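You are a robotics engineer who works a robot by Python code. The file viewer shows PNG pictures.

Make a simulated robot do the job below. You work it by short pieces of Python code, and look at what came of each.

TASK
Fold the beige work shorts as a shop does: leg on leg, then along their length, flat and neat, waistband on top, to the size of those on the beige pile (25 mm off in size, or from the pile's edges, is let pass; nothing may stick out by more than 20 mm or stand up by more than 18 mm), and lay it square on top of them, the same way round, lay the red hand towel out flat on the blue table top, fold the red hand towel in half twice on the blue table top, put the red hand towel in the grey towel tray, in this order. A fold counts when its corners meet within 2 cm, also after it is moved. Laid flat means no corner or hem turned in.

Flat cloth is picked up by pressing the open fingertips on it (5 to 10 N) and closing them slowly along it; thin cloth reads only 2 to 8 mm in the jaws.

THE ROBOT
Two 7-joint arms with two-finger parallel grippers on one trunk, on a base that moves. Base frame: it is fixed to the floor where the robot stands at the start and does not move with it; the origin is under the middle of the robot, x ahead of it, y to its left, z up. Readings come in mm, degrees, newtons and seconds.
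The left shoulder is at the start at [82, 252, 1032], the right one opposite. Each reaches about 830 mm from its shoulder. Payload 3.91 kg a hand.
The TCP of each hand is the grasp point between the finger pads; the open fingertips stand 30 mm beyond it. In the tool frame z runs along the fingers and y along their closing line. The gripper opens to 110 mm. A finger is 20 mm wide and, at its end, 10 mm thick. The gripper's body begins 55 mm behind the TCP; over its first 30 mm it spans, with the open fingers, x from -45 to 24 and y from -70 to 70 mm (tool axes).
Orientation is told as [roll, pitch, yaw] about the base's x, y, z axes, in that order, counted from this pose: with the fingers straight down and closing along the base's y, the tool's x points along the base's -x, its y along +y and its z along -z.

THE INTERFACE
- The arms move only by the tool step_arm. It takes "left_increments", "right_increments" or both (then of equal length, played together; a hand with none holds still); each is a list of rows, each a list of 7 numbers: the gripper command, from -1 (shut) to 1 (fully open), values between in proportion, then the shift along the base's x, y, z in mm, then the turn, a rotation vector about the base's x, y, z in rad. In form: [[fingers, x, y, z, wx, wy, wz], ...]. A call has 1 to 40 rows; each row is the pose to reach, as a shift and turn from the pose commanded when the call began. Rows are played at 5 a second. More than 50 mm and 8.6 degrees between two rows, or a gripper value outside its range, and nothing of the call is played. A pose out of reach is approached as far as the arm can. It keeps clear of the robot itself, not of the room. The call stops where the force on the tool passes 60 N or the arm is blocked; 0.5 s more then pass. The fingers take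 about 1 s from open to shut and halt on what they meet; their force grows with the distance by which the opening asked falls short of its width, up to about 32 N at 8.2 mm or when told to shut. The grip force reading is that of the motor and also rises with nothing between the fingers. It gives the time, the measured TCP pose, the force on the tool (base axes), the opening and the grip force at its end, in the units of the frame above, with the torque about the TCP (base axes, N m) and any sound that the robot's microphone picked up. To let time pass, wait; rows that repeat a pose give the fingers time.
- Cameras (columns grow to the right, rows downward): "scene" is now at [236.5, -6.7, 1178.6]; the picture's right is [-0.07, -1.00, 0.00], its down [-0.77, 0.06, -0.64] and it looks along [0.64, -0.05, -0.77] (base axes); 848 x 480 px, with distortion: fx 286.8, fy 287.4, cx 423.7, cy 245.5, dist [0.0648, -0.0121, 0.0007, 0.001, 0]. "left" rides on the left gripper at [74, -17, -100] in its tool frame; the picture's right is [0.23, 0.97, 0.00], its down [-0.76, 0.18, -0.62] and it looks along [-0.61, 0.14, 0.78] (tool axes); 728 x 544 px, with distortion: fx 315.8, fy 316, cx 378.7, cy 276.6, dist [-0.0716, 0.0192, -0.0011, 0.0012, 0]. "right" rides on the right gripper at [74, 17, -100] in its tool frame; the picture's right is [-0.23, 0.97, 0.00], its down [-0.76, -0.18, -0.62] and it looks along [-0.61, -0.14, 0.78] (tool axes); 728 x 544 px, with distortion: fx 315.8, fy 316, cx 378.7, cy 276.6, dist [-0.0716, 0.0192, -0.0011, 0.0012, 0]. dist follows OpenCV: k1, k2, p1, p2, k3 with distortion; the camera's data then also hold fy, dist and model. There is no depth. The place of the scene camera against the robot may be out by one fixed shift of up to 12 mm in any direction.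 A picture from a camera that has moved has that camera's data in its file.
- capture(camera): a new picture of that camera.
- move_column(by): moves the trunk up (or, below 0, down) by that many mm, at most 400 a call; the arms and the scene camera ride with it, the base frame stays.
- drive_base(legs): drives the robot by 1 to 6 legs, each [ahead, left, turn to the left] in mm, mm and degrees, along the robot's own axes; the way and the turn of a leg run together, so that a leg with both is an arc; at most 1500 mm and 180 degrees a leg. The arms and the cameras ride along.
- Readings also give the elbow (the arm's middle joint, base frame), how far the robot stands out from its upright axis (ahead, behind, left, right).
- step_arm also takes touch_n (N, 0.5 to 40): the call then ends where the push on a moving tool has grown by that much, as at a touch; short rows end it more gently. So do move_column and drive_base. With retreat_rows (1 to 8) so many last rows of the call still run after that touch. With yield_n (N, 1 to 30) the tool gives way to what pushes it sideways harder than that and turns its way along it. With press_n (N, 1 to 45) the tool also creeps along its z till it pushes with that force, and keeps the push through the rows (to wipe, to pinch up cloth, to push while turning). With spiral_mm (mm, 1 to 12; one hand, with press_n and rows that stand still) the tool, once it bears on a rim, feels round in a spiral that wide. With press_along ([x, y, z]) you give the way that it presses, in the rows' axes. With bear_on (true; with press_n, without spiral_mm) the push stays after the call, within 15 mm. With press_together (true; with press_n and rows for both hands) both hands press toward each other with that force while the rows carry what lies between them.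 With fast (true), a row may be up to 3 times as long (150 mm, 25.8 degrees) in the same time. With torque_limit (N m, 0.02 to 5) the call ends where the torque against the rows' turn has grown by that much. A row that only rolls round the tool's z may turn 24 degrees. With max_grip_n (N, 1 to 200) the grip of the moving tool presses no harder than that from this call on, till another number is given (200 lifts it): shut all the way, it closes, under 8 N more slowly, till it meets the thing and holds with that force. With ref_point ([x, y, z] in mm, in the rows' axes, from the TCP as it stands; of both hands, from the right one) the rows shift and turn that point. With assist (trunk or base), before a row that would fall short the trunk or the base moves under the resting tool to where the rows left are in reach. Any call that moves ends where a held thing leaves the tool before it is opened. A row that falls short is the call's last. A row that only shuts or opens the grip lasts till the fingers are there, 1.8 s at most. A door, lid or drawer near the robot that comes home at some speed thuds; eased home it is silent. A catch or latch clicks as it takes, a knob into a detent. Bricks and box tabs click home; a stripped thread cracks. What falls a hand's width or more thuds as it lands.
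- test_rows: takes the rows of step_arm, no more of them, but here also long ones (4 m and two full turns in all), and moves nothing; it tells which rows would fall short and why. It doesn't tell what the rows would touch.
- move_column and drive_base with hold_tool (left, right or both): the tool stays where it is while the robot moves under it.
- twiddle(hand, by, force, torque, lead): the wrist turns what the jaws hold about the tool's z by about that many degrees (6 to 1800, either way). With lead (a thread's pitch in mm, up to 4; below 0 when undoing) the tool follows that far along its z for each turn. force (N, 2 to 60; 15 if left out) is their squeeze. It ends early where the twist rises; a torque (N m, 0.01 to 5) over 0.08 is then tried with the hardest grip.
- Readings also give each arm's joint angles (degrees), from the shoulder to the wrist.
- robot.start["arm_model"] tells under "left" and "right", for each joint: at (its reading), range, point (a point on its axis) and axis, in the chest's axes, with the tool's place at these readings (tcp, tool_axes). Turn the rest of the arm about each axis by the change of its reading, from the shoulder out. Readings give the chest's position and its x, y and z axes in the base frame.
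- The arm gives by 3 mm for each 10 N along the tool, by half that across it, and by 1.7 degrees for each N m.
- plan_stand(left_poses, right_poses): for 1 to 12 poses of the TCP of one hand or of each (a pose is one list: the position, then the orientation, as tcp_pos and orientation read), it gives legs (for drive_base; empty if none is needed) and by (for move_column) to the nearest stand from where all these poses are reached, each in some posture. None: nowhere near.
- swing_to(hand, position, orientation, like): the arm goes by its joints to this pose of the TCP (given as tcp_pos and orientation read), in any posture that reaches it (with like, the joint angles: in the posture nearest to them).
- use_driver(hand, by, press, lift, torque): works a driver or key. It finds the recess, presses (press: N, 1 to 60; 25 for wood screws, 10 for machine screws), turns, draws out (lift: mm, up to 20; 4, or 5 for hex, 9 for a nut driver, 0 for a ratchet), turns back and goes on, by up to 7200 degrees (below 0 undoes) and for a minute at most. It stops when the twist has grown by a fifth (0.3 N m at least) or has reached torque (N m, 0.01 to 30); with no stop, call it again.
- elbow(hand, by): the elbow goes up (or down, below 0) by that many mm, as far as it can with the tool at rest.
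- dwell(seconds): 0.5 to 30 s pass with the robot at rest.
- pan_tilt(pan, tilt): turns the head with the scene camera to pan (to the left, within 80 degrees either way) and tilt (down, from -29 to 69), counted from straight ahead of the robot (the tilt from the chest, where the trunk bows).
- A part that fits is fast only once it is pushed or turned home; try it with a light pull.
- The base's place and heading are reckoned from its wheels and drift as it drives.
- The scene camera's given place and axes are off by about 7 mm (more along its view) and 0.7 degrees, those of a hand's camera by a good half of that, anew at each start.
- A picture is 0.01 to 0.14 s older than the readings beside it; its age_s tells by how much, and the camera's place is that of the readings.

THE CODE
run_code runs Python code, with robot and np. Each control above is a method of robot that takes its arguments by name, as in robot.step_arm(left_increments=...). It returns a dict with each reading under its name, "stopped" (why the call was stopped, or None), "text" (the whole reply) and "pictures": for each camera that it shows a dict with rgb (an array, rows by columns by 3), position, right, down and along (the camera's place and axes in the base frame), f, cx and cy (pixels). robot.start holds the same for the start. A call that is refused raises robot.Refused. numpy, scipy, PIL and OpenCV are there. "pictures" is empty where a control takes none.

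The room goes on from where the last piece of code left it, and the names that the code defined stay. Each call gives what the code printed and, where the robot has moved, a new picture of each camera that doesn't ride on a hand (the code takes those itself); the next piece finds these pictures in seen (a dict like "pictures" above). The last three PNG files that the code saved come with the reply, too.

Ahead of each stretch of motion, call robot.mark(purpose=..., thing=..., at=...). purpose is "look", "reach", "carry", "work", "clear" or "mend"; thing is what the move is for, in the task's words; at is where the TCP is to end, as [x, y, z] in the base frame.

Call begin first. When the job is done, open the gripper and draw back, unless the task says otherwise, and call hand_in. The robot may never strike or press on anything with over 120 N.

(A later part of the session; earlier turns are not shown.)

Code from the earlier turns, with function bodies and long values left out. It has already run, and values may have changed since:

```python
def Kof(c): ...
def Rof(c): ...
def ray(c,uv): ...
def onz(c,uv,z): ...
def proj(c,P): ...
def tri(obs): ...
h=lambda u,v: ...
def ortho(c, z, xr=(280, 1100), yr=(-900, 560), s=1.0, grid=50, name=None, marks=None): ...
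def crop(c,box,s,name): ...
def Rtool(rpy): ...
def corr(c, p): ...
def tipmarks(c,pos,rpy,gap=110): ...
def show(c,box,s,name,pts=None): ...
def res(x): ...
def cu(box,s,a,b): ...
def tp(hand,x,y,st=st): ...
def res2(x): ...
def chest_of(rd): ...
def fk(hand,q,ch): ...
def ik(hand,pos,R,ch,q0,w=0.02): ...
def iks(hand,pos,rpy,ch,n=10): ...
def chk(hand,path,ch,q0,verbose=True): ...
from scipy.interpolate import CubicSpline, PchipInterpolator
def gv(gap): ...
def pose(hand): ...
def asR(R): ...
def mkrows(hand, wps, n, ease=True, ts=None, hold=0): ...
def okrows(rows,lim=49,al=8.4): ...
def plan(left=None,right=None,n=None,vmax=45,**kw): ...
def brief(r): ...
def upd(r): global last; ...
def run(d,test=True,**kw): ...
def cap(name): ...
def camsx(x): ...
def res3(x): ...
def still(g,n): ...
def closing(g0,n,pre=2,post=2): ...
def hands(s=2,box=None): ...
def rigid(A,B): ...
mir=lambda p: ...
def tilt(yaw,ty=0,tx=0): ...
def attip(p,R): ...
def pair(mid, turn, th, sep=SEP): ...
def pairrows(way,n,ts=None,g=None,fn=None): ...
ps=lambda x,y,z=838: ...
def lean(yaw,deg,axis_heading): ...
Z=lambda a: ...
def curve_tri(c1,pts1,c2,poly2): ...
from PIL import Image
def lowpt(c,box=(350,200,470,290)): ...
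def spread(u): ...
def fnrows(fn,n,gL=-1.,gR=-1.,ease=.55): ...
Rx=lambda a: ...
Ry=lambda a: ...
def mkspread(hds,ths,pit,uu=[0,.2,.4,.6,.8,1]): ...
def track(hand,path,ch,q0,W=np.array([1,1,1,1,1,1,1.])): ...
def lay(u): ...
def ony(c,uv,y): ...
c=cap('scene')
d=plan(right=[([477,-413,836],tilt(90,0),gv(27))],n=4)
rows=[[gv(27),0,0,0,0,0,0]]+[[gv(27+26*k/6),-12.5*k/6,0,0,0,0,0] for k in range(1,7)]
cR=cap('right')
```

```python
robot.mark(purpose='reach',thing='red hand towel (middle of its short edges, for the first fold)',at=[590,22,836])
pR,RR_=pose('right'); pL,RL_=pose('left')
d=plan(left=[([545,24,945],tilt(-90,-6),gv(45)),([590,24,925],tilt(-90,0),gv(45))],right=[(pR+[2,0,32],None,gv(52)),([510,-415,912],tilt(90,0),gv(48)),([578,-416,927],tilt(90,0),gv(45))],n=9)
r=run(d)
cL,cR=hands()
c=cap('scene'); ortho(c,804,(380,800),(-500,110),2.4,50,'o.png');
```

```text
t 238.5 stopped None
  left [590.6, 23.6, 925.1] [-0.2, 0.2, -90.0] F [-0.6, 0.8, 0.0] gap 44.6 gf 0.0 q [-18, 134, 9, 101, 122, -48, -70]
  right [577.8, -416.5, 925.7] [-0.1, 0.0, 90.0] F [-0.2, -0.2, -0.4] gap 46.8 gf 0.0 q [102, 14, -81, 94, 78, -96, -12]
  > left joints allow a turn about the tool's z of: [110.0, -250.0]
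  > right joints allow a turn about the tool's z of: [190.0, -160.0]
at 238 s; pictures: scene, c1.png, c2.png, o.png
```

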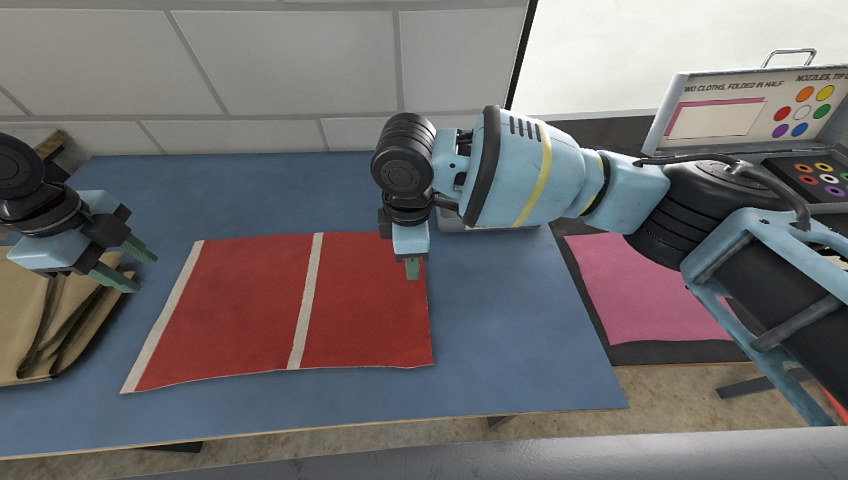

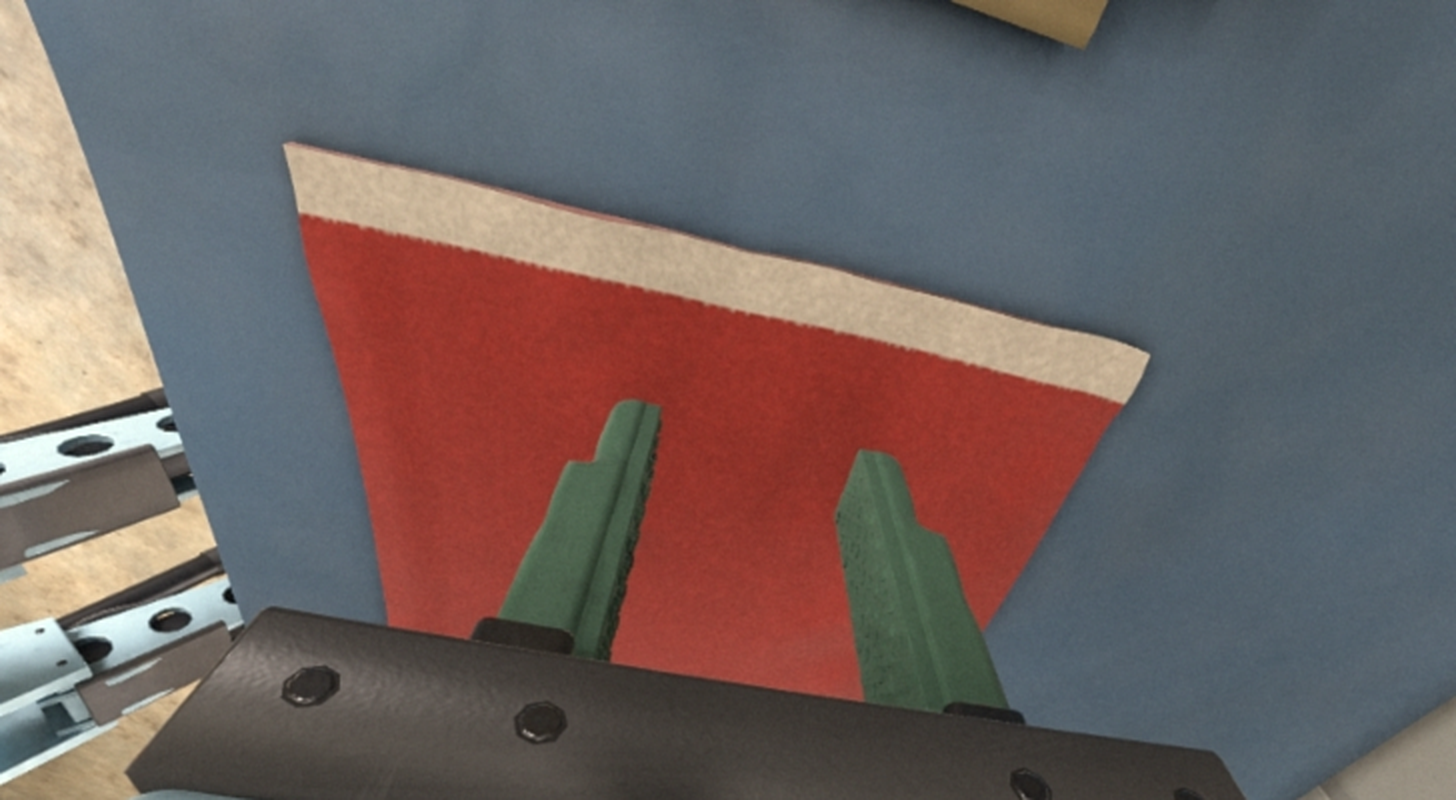

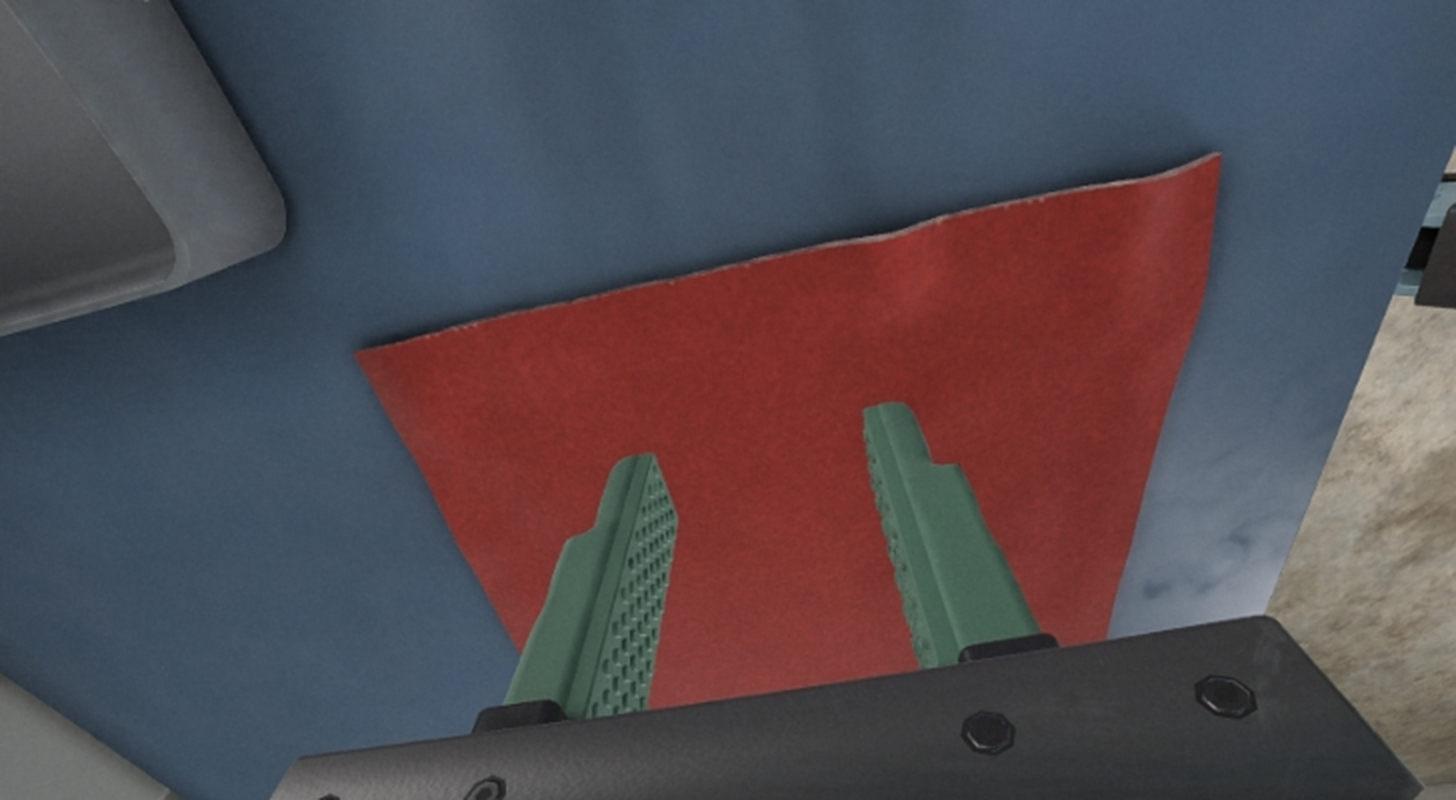

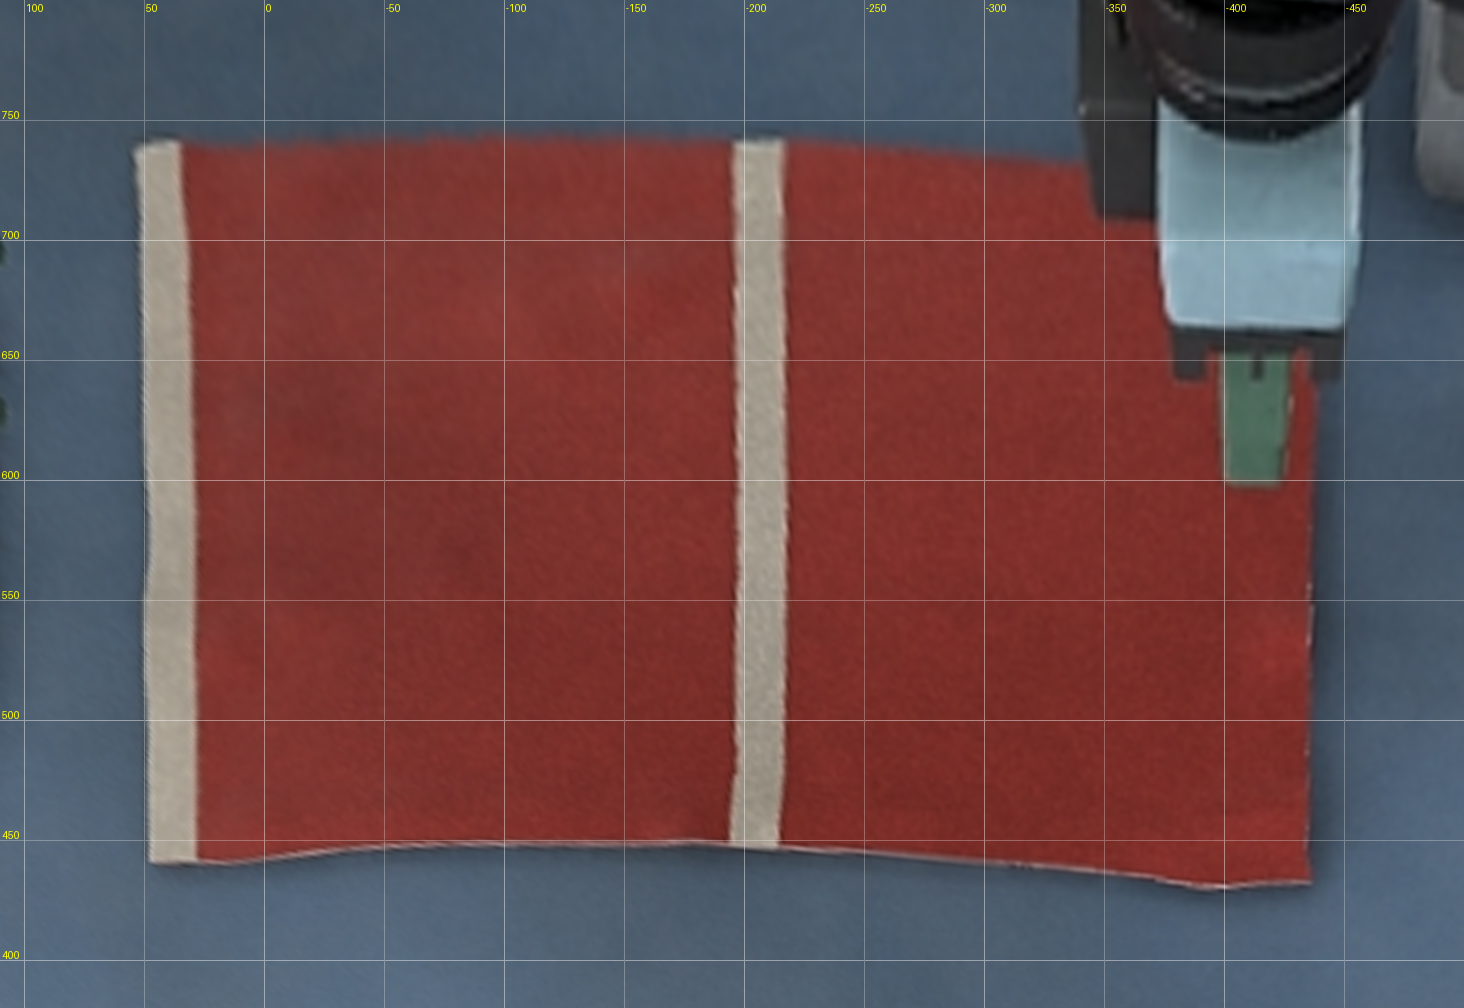

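```python
Ln=onz(cL,h(285,144),805.5); Lf=onz(cL,h(1150,354),805.5); print(Ln,Lf,(Ln+Lf)/2,np.linalg.norm(Ln-Lf))
Rn=onz(cR,h(1221,154),808); Rf=onz(cR,h(355,352),808); print(Rn,Rf,(Rn+Rf)/2,np.linalg.norm(Rn-Rf))
# finger midpoints as seen, to check the camera calibration
pL,RL_=pose('left'); pR,RR_=pose('right')
print(onz(cL,h(661,406),pL[2]-30),onz(cL,h(862,451),pL[2]-30),pL)
print(onz(cR,h(654,453),pR[2]-30),onz(cR,h(864,408),pR[2]-30),pR)
ortho(cL,805.5,(420,770),(-40,90),3,25,'c1.png'); ortho(cR,808,(410,760),(-480,-350),3,25,'c2.png');
```

```text
[436.2  50.4 805.5] [728.8  51.  805.5] [582.5  50.7 805.5] 292.56365569120106
[ 432.7 -441.2  808. ] [ 720.2 -446.   808. ] [ 576.4 -443.6  808. ] 287.553378073895
[566.3  34.  895.1] [613.   33.5 895.1] [590.6  23.6 925.1]
[ 601.9 -426.6  895.7] [ 553.9 -426.8  895.7] [ 577.8 -416.5  925.7]
at 238 s; pictures: c1.png, c2.png
```

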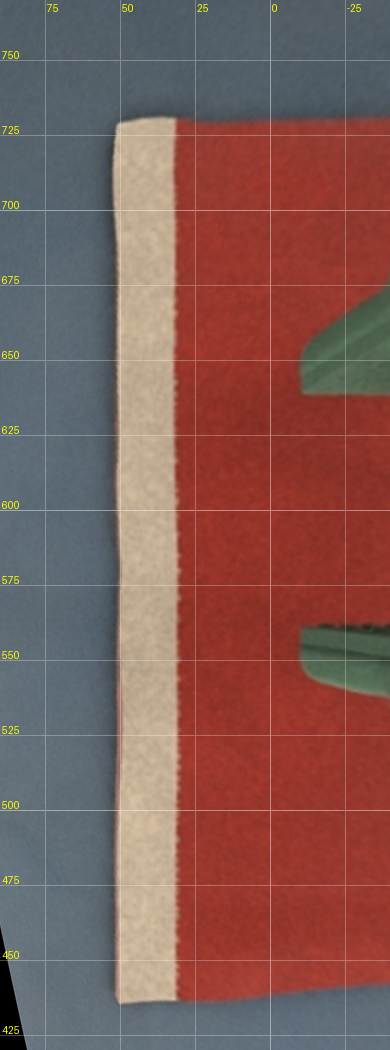

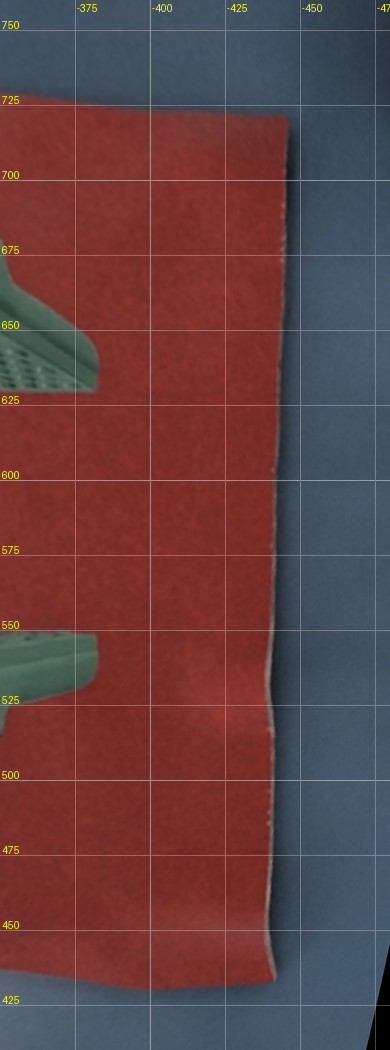

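```python
d=plan(left=[([584.5,25,843],tilt(-90,0),gv(45))],right=[([575.5,-416,845],tilt(90,0),gv(45))],n=5)
r=run(d)
cL,cR=hands()
ortho(cL,805.5,(420,770),(-40,90),3,25,'c1.png'); ortho(cR,808,(410,760),(-480,-350),3,25,'c2.png');
```

```text
t 240.0 stopped None
  left [584.5, 25.6, 843.4] [-0.1, -0.2, -90.0] F [-0.5, 0.4, 0.2] gap 44.6 gf 0.0 q [-32, 133, 12, 98, 116, -39, -66]
  right [575.8, -415.5, 844.2] [-0.1, 0.0, 89.9] F [-0.1, -0.1, -0.5] gap 46.8 gf 0.1 q [94, 13, -86, 91, 70, -89, -14]
  > left joints allow a turn about the tool's z of: [110.0, -250.0]
  > right joints allow a turn about the tool's z of: [200.0, -160.0]
at 240 s; pictures: scene, c1.png, c2.png
```

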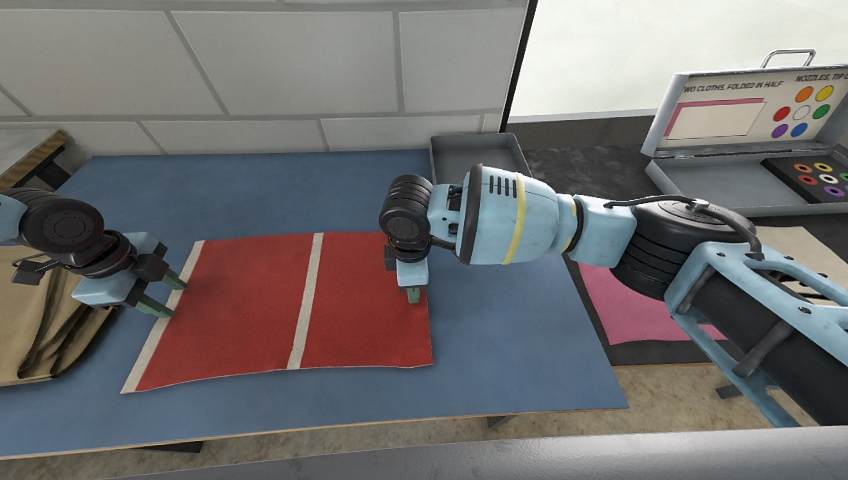

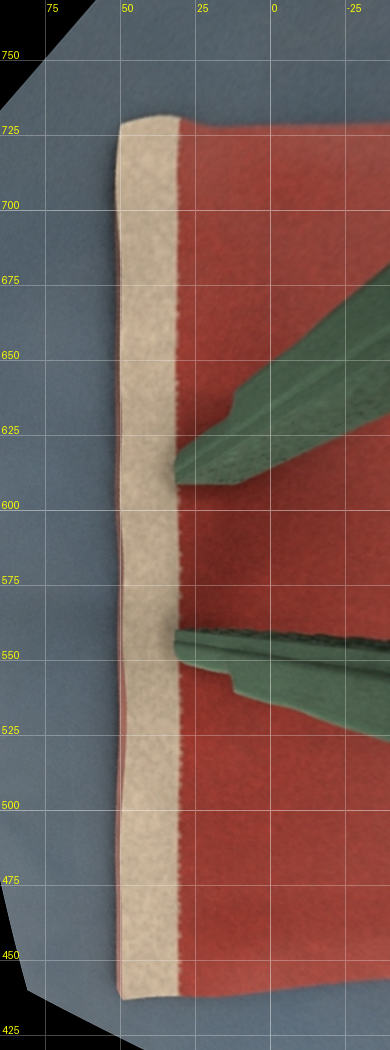

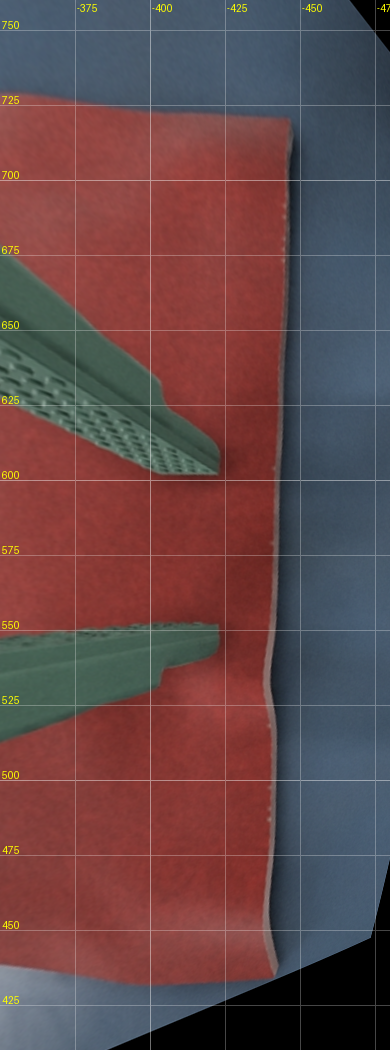

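```python
rows=closing(gv(45),7,4,2)
r=run({'left_increments':rows,'right_increments':rows},test=False,press_n=7)
cL,cR=hands()
```

```text
t 248.3 stopped None
  left [584.5, 24.8, 832.3] [0.4, -0.5, -90.0] F [-0.1, -0.4, 7.3] gap 7.6 gf 3.3 q [-34, 133, 13, 98, 115, -38, -66]
  right [574.8, -414.9, 837.0] [0.2, 0.1, 90.3] F [0.3, -0.8, 7.2] gap 7.4 gf 3.7 q [94, 13, -86, 90, 70, -89, -15]
  > left joints allow a turn about the tool's z of: [110.0, -250.0]
  > right joints allow a turn about the tool's z of: [200.0, -160.0]
at 248 s; pictures: scene, c1.png, c2.png
```

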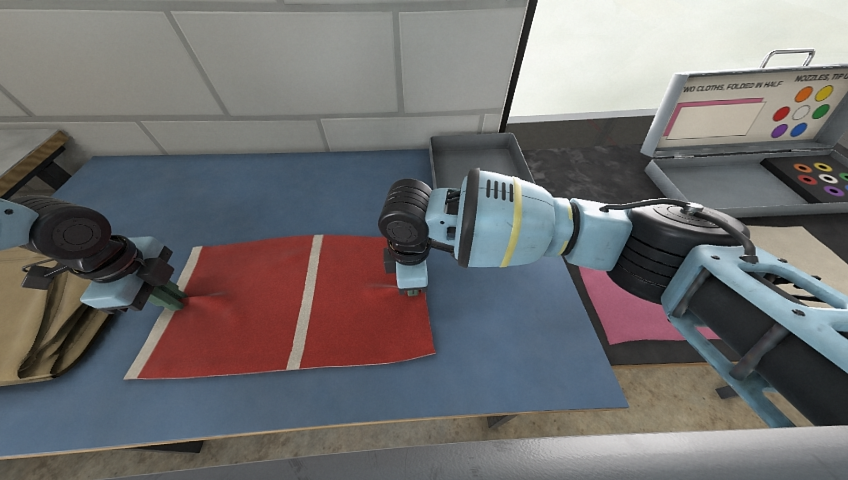

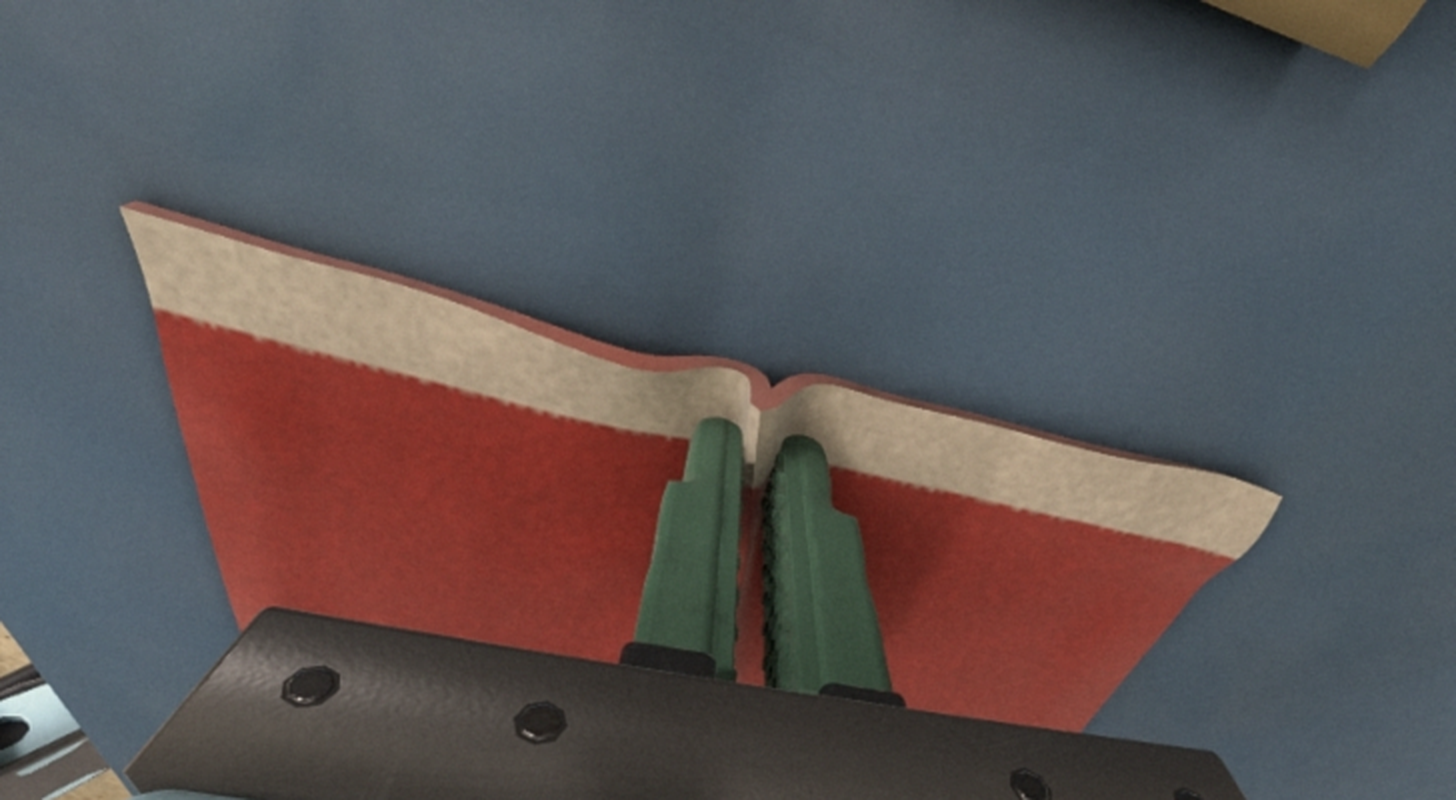

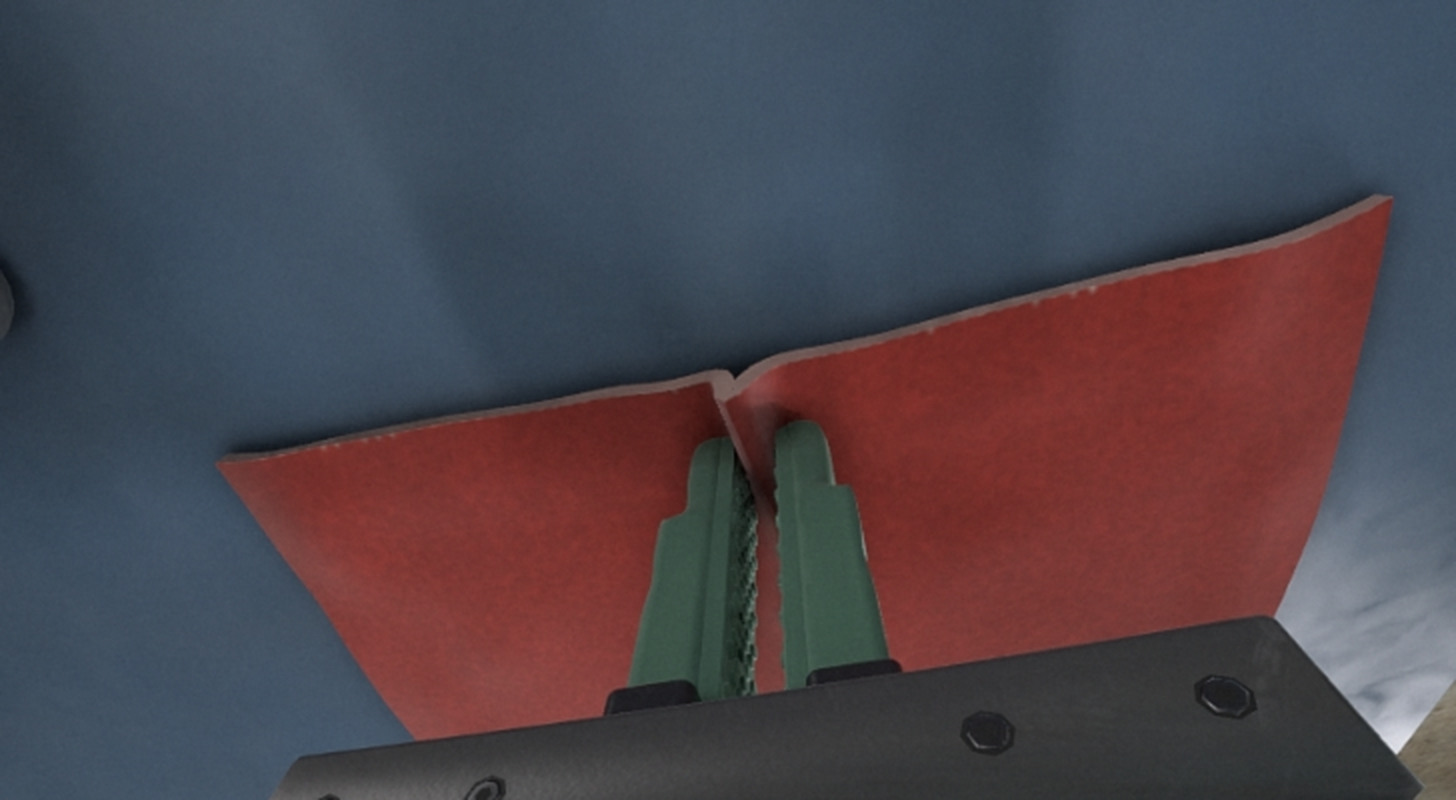

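```python
pL,RL_=pose('left'); pR,RR_=pose('right')
a=onz(cL,h(121,207),805.5); b=onz(cL,h(1281,497),805.5); print(a,b,pL[0]-.9-a[0],b[0]-pL[0]+.9)
a=onz(cR,h(1391,201),808.5); b=onz(cR,h(218,464),808.5); print(a,b,pR[0]-a[0],b[0]-pR[0])
tL0=pL+30*RL_[:,2]; tR0=pR+30*RR_[:,2]
def lift1(u):
    Rl=tilt(-90,-12*u); Rr=tilt(90,-12*u); x=np.interp(u,[0,.25,1],[0,0,1])
    return (attip([tL0[0]+(640-tL0[0])*x,tL0[1]+1*u,tL0[2]+(975-tL0[2])*u],Rl),Rl),(attip([tR0[0]+(636-tR0[0])*x,tR0[1]-1*u,tR0[2]+(979-tR0[2])*u],Rr),Rr)
d=fnrows(lift1,9,ease=.8)
d={k:[[-1.,0,0,.7,0,0,0],[-1.,0,0,1.4,0,0,0],[-1.,0,0,2,0,0,0]]+v for k,v in d.items()}
print([okrows(v) for v in d.values()],robot.test_rows(**d)['text'])
```

```text
[457.7  54.9 805.5] [712.2  48.  805.5] 125.91710421702163 128.60975222808148
[ 451.  -446.5  808.5] [ 700.5 -447.5  808.5] 123.79858252257077 125.73023264775873
[np.True_, np.True_] every row is in reach
at 248 s; pictures: scene
```

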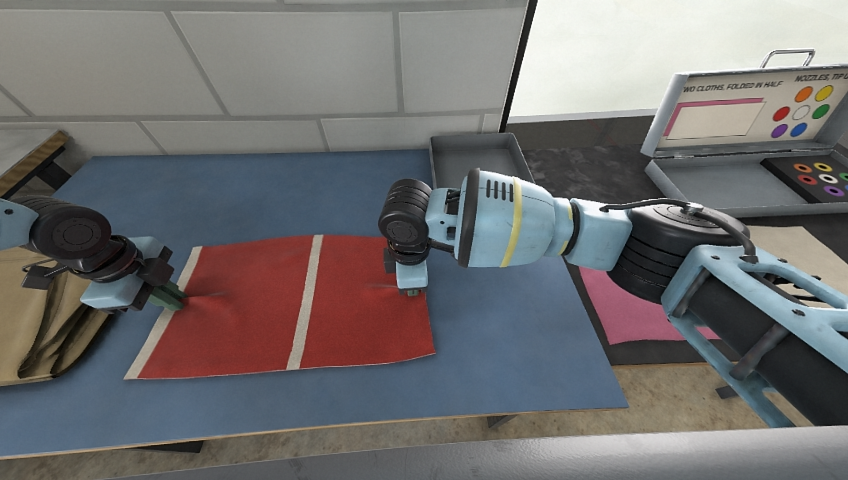

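```python
robot.mark(purpose='work',thing='red hand towel (first fold)',at=[490,26,842])
r=run(d,test=False)
cL,cR=hands()
c=cap('scene'); show(c,(100,170,480,370),4,'s.png')
```

```text
t 251.2 stopped None
  left [633.4, 25.7, 1001.2] [11.5, 0.2, -89.9] F [-0.3, 0.2, -0.3] gap 4.0 gf 29.4 q [-9, 132, 12, 100, 118, -49, -68]
  right [630.1, -416.8, 1005.2] [-12.0, 0.0, 89.9] F [-0.2, 0.5, -0.8] gap 4.0 gf 31.7 q [110, 12, -78, 92, 74, -98, -15]
  > left joints allow a turn about the tool's z of: [110.0, -250.0]
  > right joints allow a turn about the tool's z of: [190.0, -160.0]
at 253 s; pictures: scene, c1.png, c2.png, s.png
```

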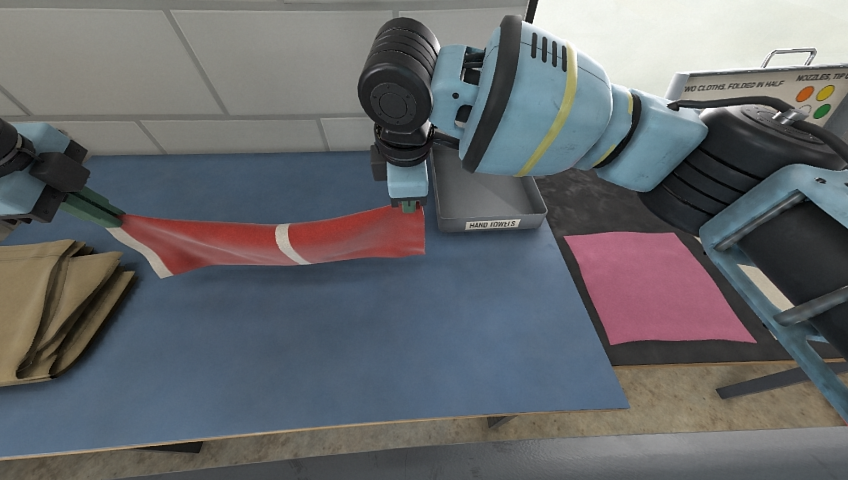

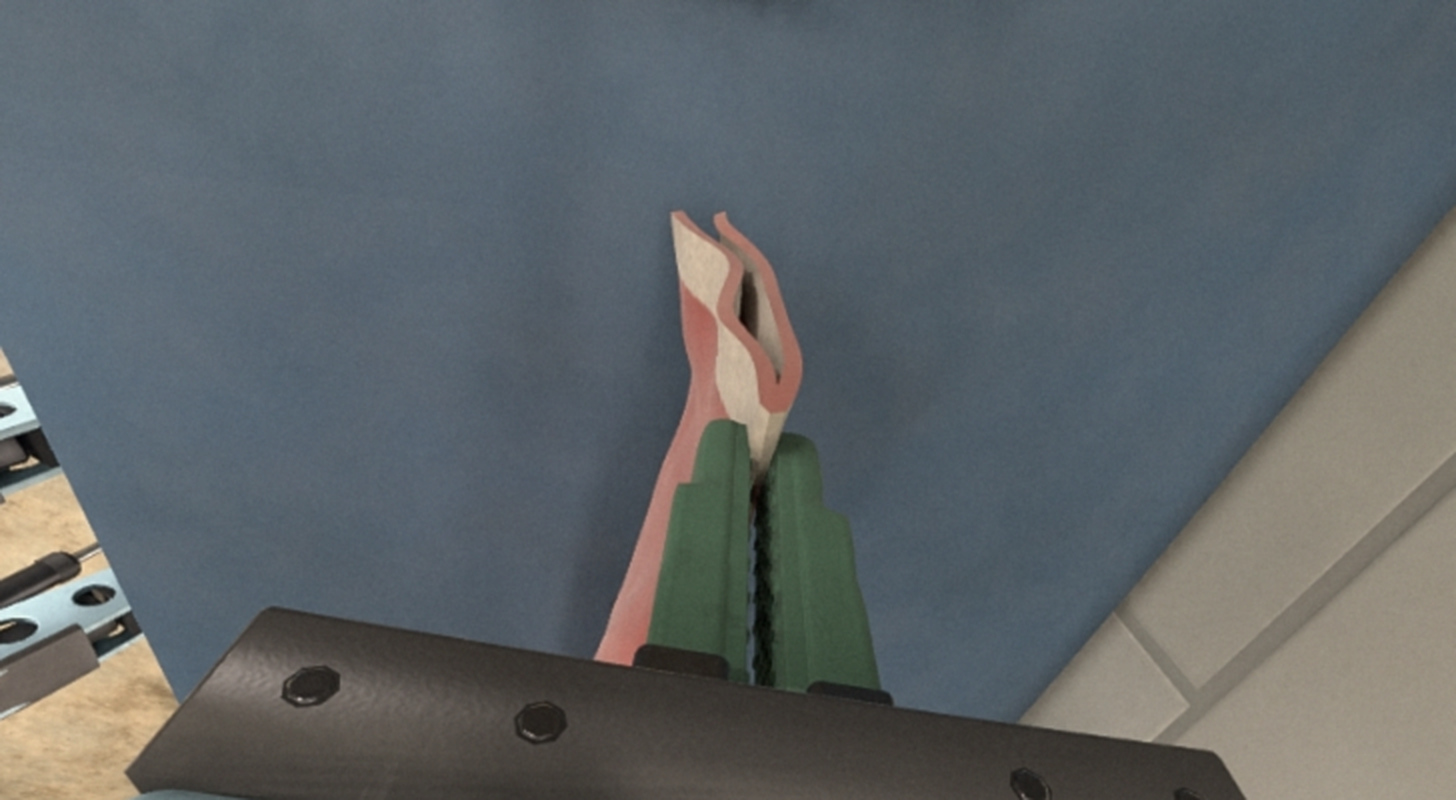

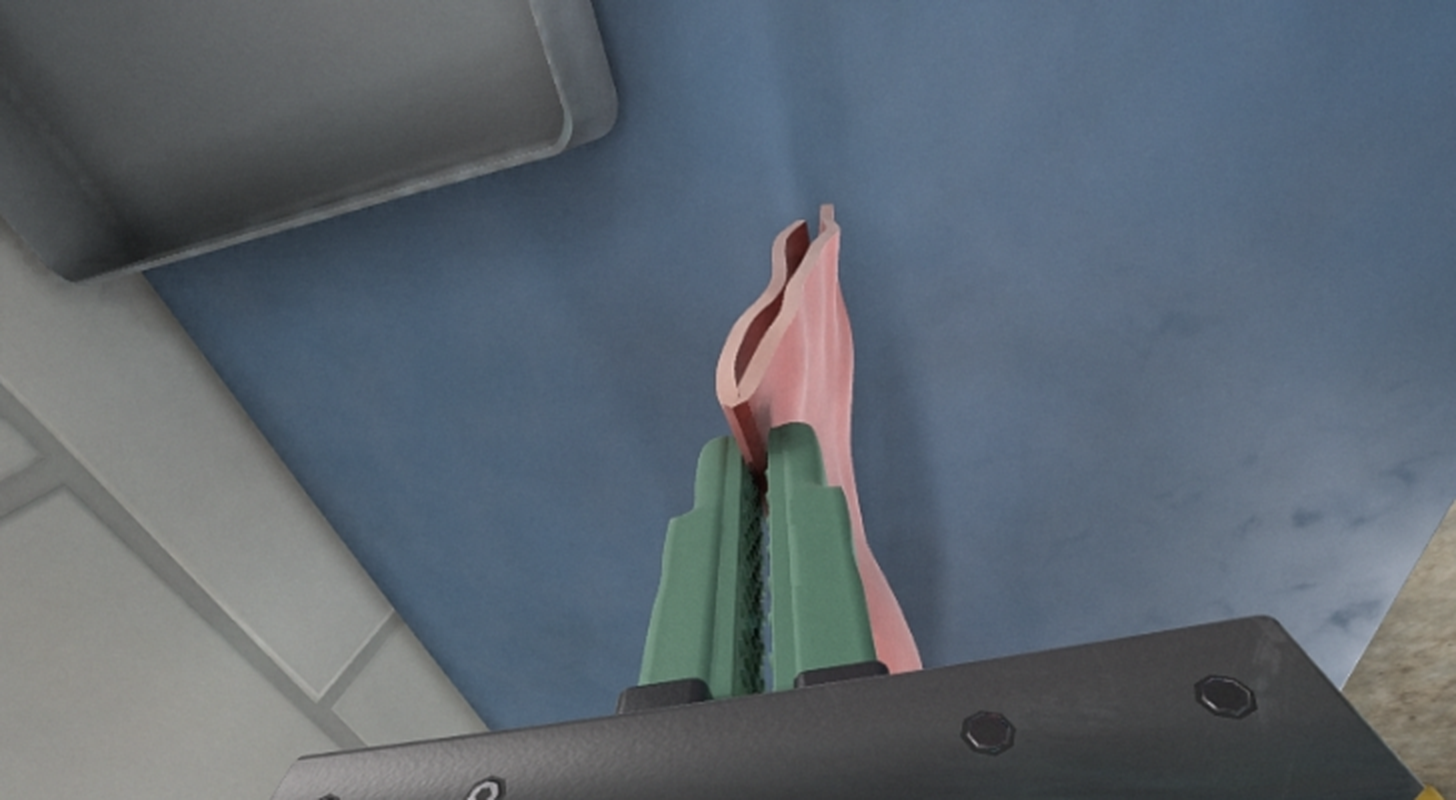

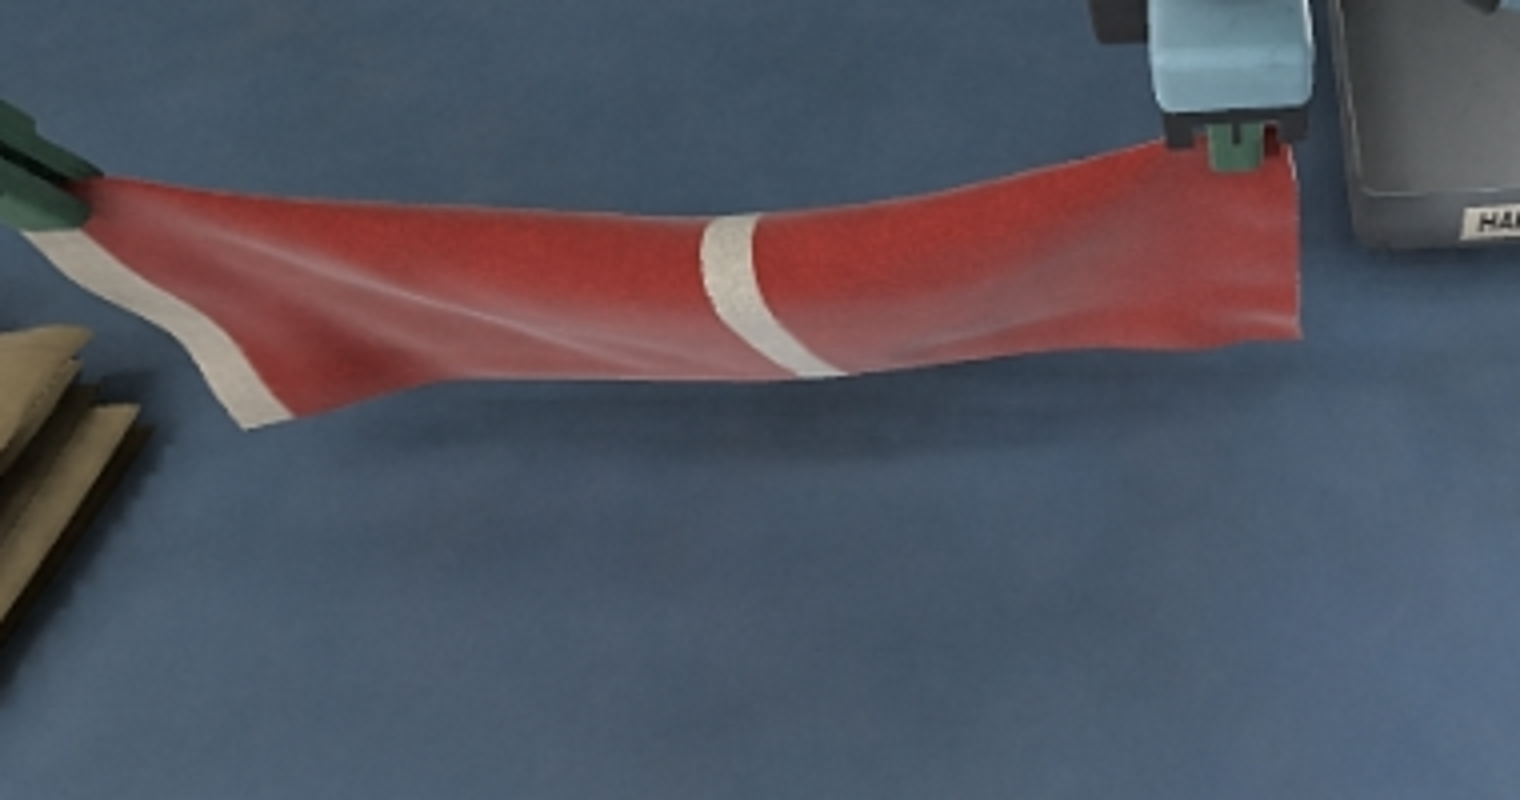

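```python
pL,RL_=pose('left'); pR,RR_=pose('right')
tL0=pL+30*RL_[:,2]; tR0=pR+30*RR_[:,2]; print(tL0,tR0)
uu=[0,.16,.45,.75,1]
fx=PchipInterpolator(uu,[0,-17,-78,-140,-187]); fz=PchipInterpolator(uu,[0,-33,-80,-125,-155])
def lay1(u):
    t=np.interp(u,[0,.7,1],[-12,-32,-36]); Rl=tilt(-90,t); Rr=tilt(90,t); e=min(1,u*4)*1.5
    return (attip([tL0[0]+fx(u),tL0[1]+e,tL0[2]+fz(u)],Rl),Rl),(attip([tR0[0]+fx(u),tR0[1]-e,tR0[2]+fz(u)],Rr),Rr)
d=fnrows(lay1,13,ease=.4); print([okrows(v) for v in d.values()])
r=run(d)
cL,cR=hands()
c=cap('scene'); ortho(c,808,(380,700),(-500,110),2.4,50,'o.png');
```

```text
[639.4  25.8 971.8] [ 636.3 -416.8  975.9]
[np.True_, np.True_]
t 257.2 stopped None
  left [434.7, 27.3, 840.8] [35.9, 0.1, -89.8] F [-0.3, 1.0, -0.2] gap 4.0 gf 29.4 q [31, 106, -60, 138, -2, -35, 10]
  right [431.9, -418.4, 845.3] [-36.2, -0.1, 89.9] F [-0.1, 0.5, -0.3] gap 4.0 gf 31.4 q [91, 10, -108, 130, 27, -108, 28]
  > left joints allow a turn about the tool's z of: [250.0, -230.0]
  > right joints allow a turn about the tool's z of: [170.0, -140.0]
at 257 s; pictures: scene, c1.png, c2.png, o.png
```

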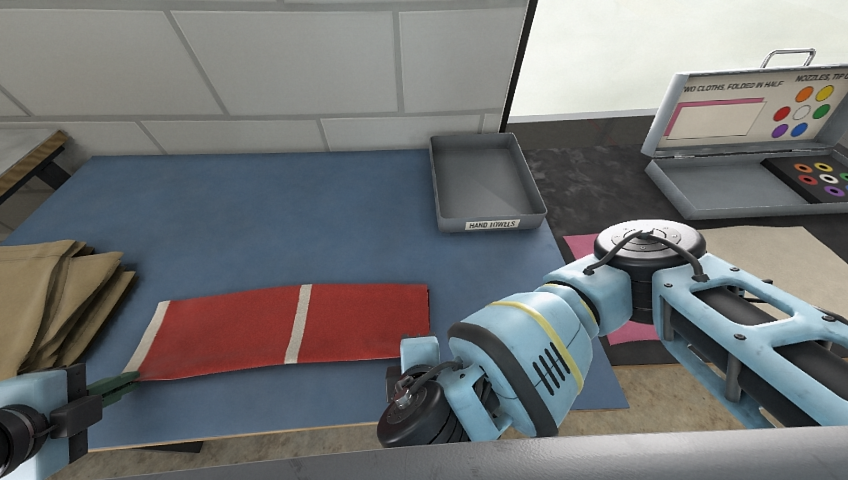

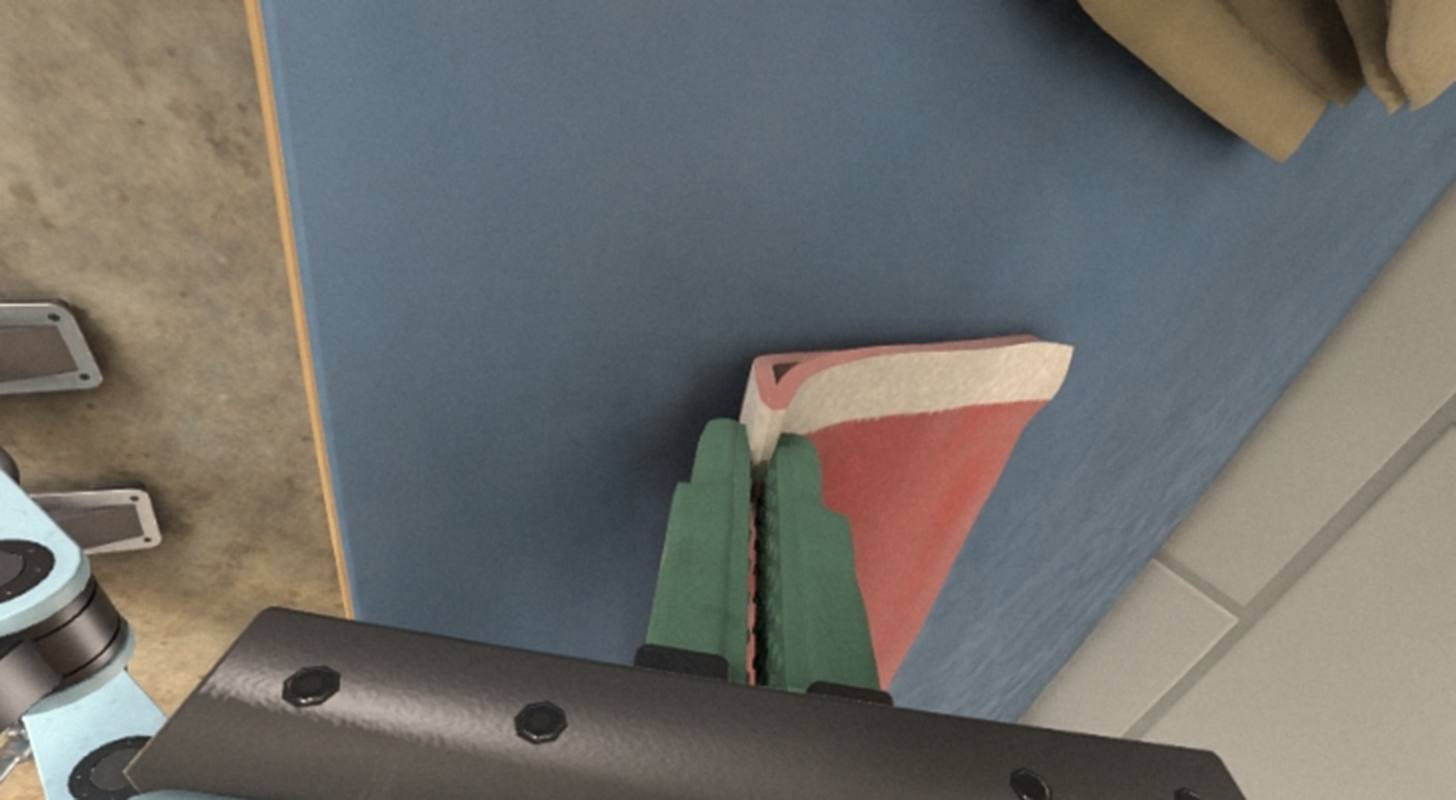

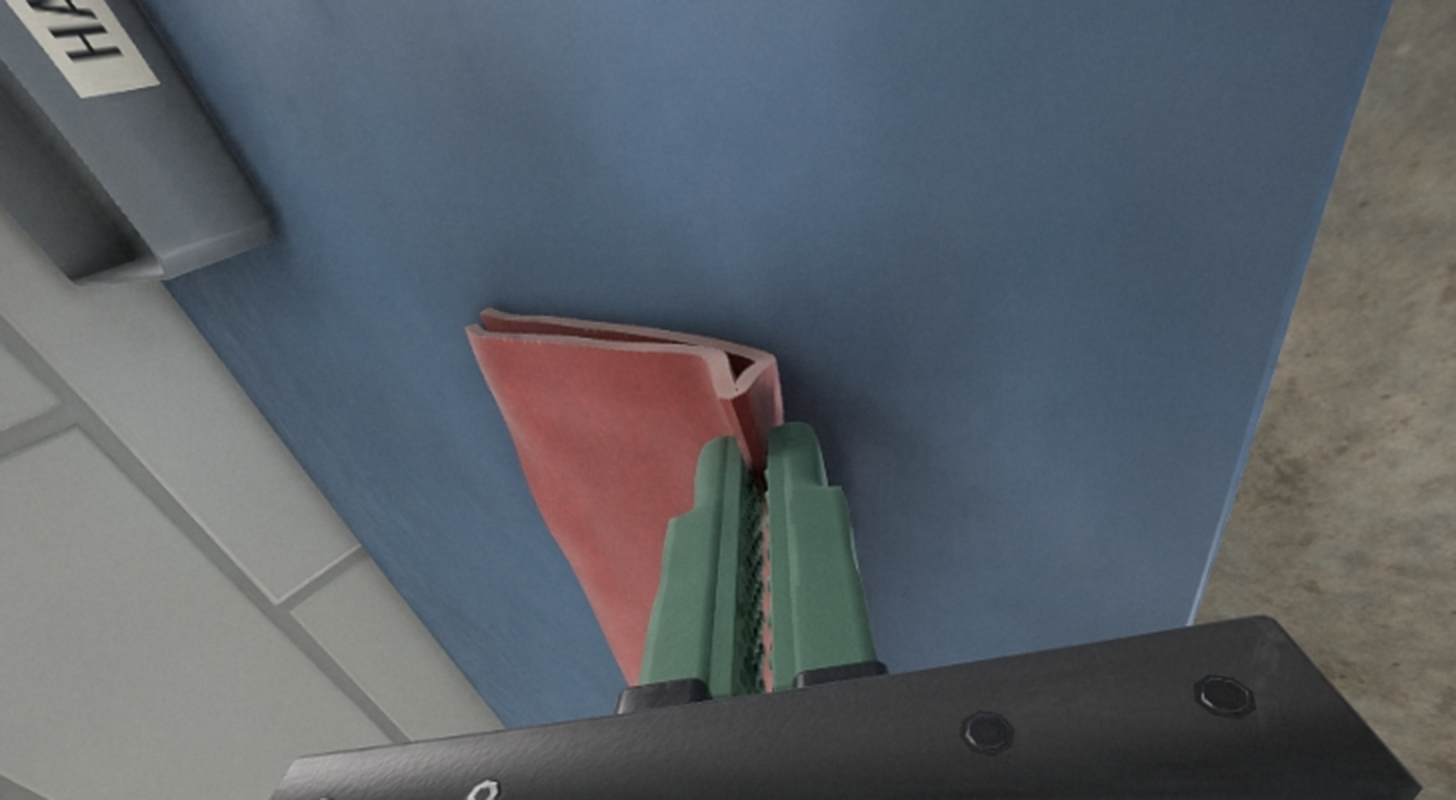

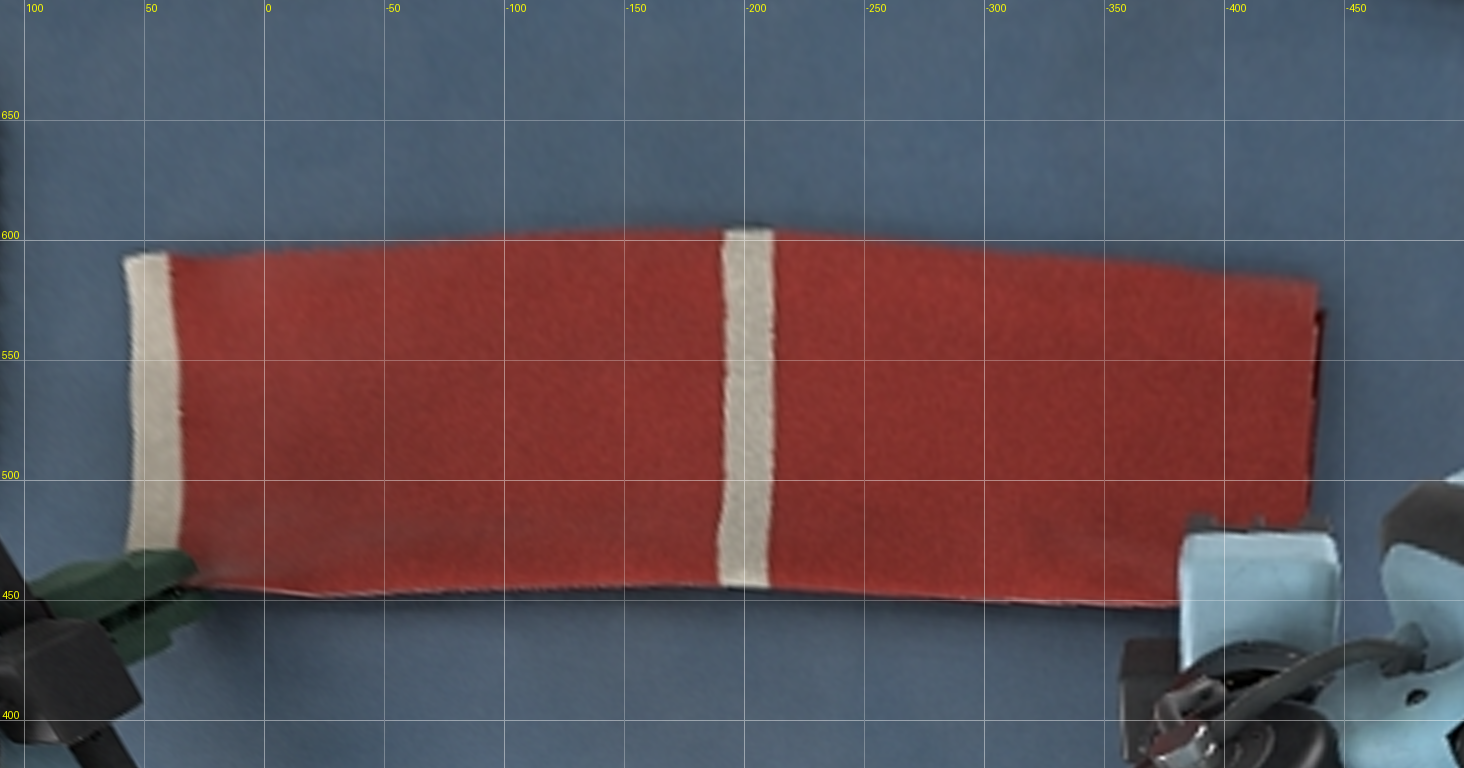

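```python
show(cL,(470,140,560,215),12,'c1.png'); show(cR,(215,135,305,200),12,'c2.png')
print('L top',onz(cL,h(1074,347),809.5),'bottom',onz(cL,h(1030,335),803))
print('R top',onz(cR,h(467,328),812),'bottom',onz(cR,h(482,314),808))
```

```text
L top [592.6  50.6 809.5] bottom [571.3  52.3 803. ]
R top [ 572.5 -447.6  812. ] bottom [ 566.4 -450.6  808. ]
at 257 s; pictures: c1.png, c2.png
```

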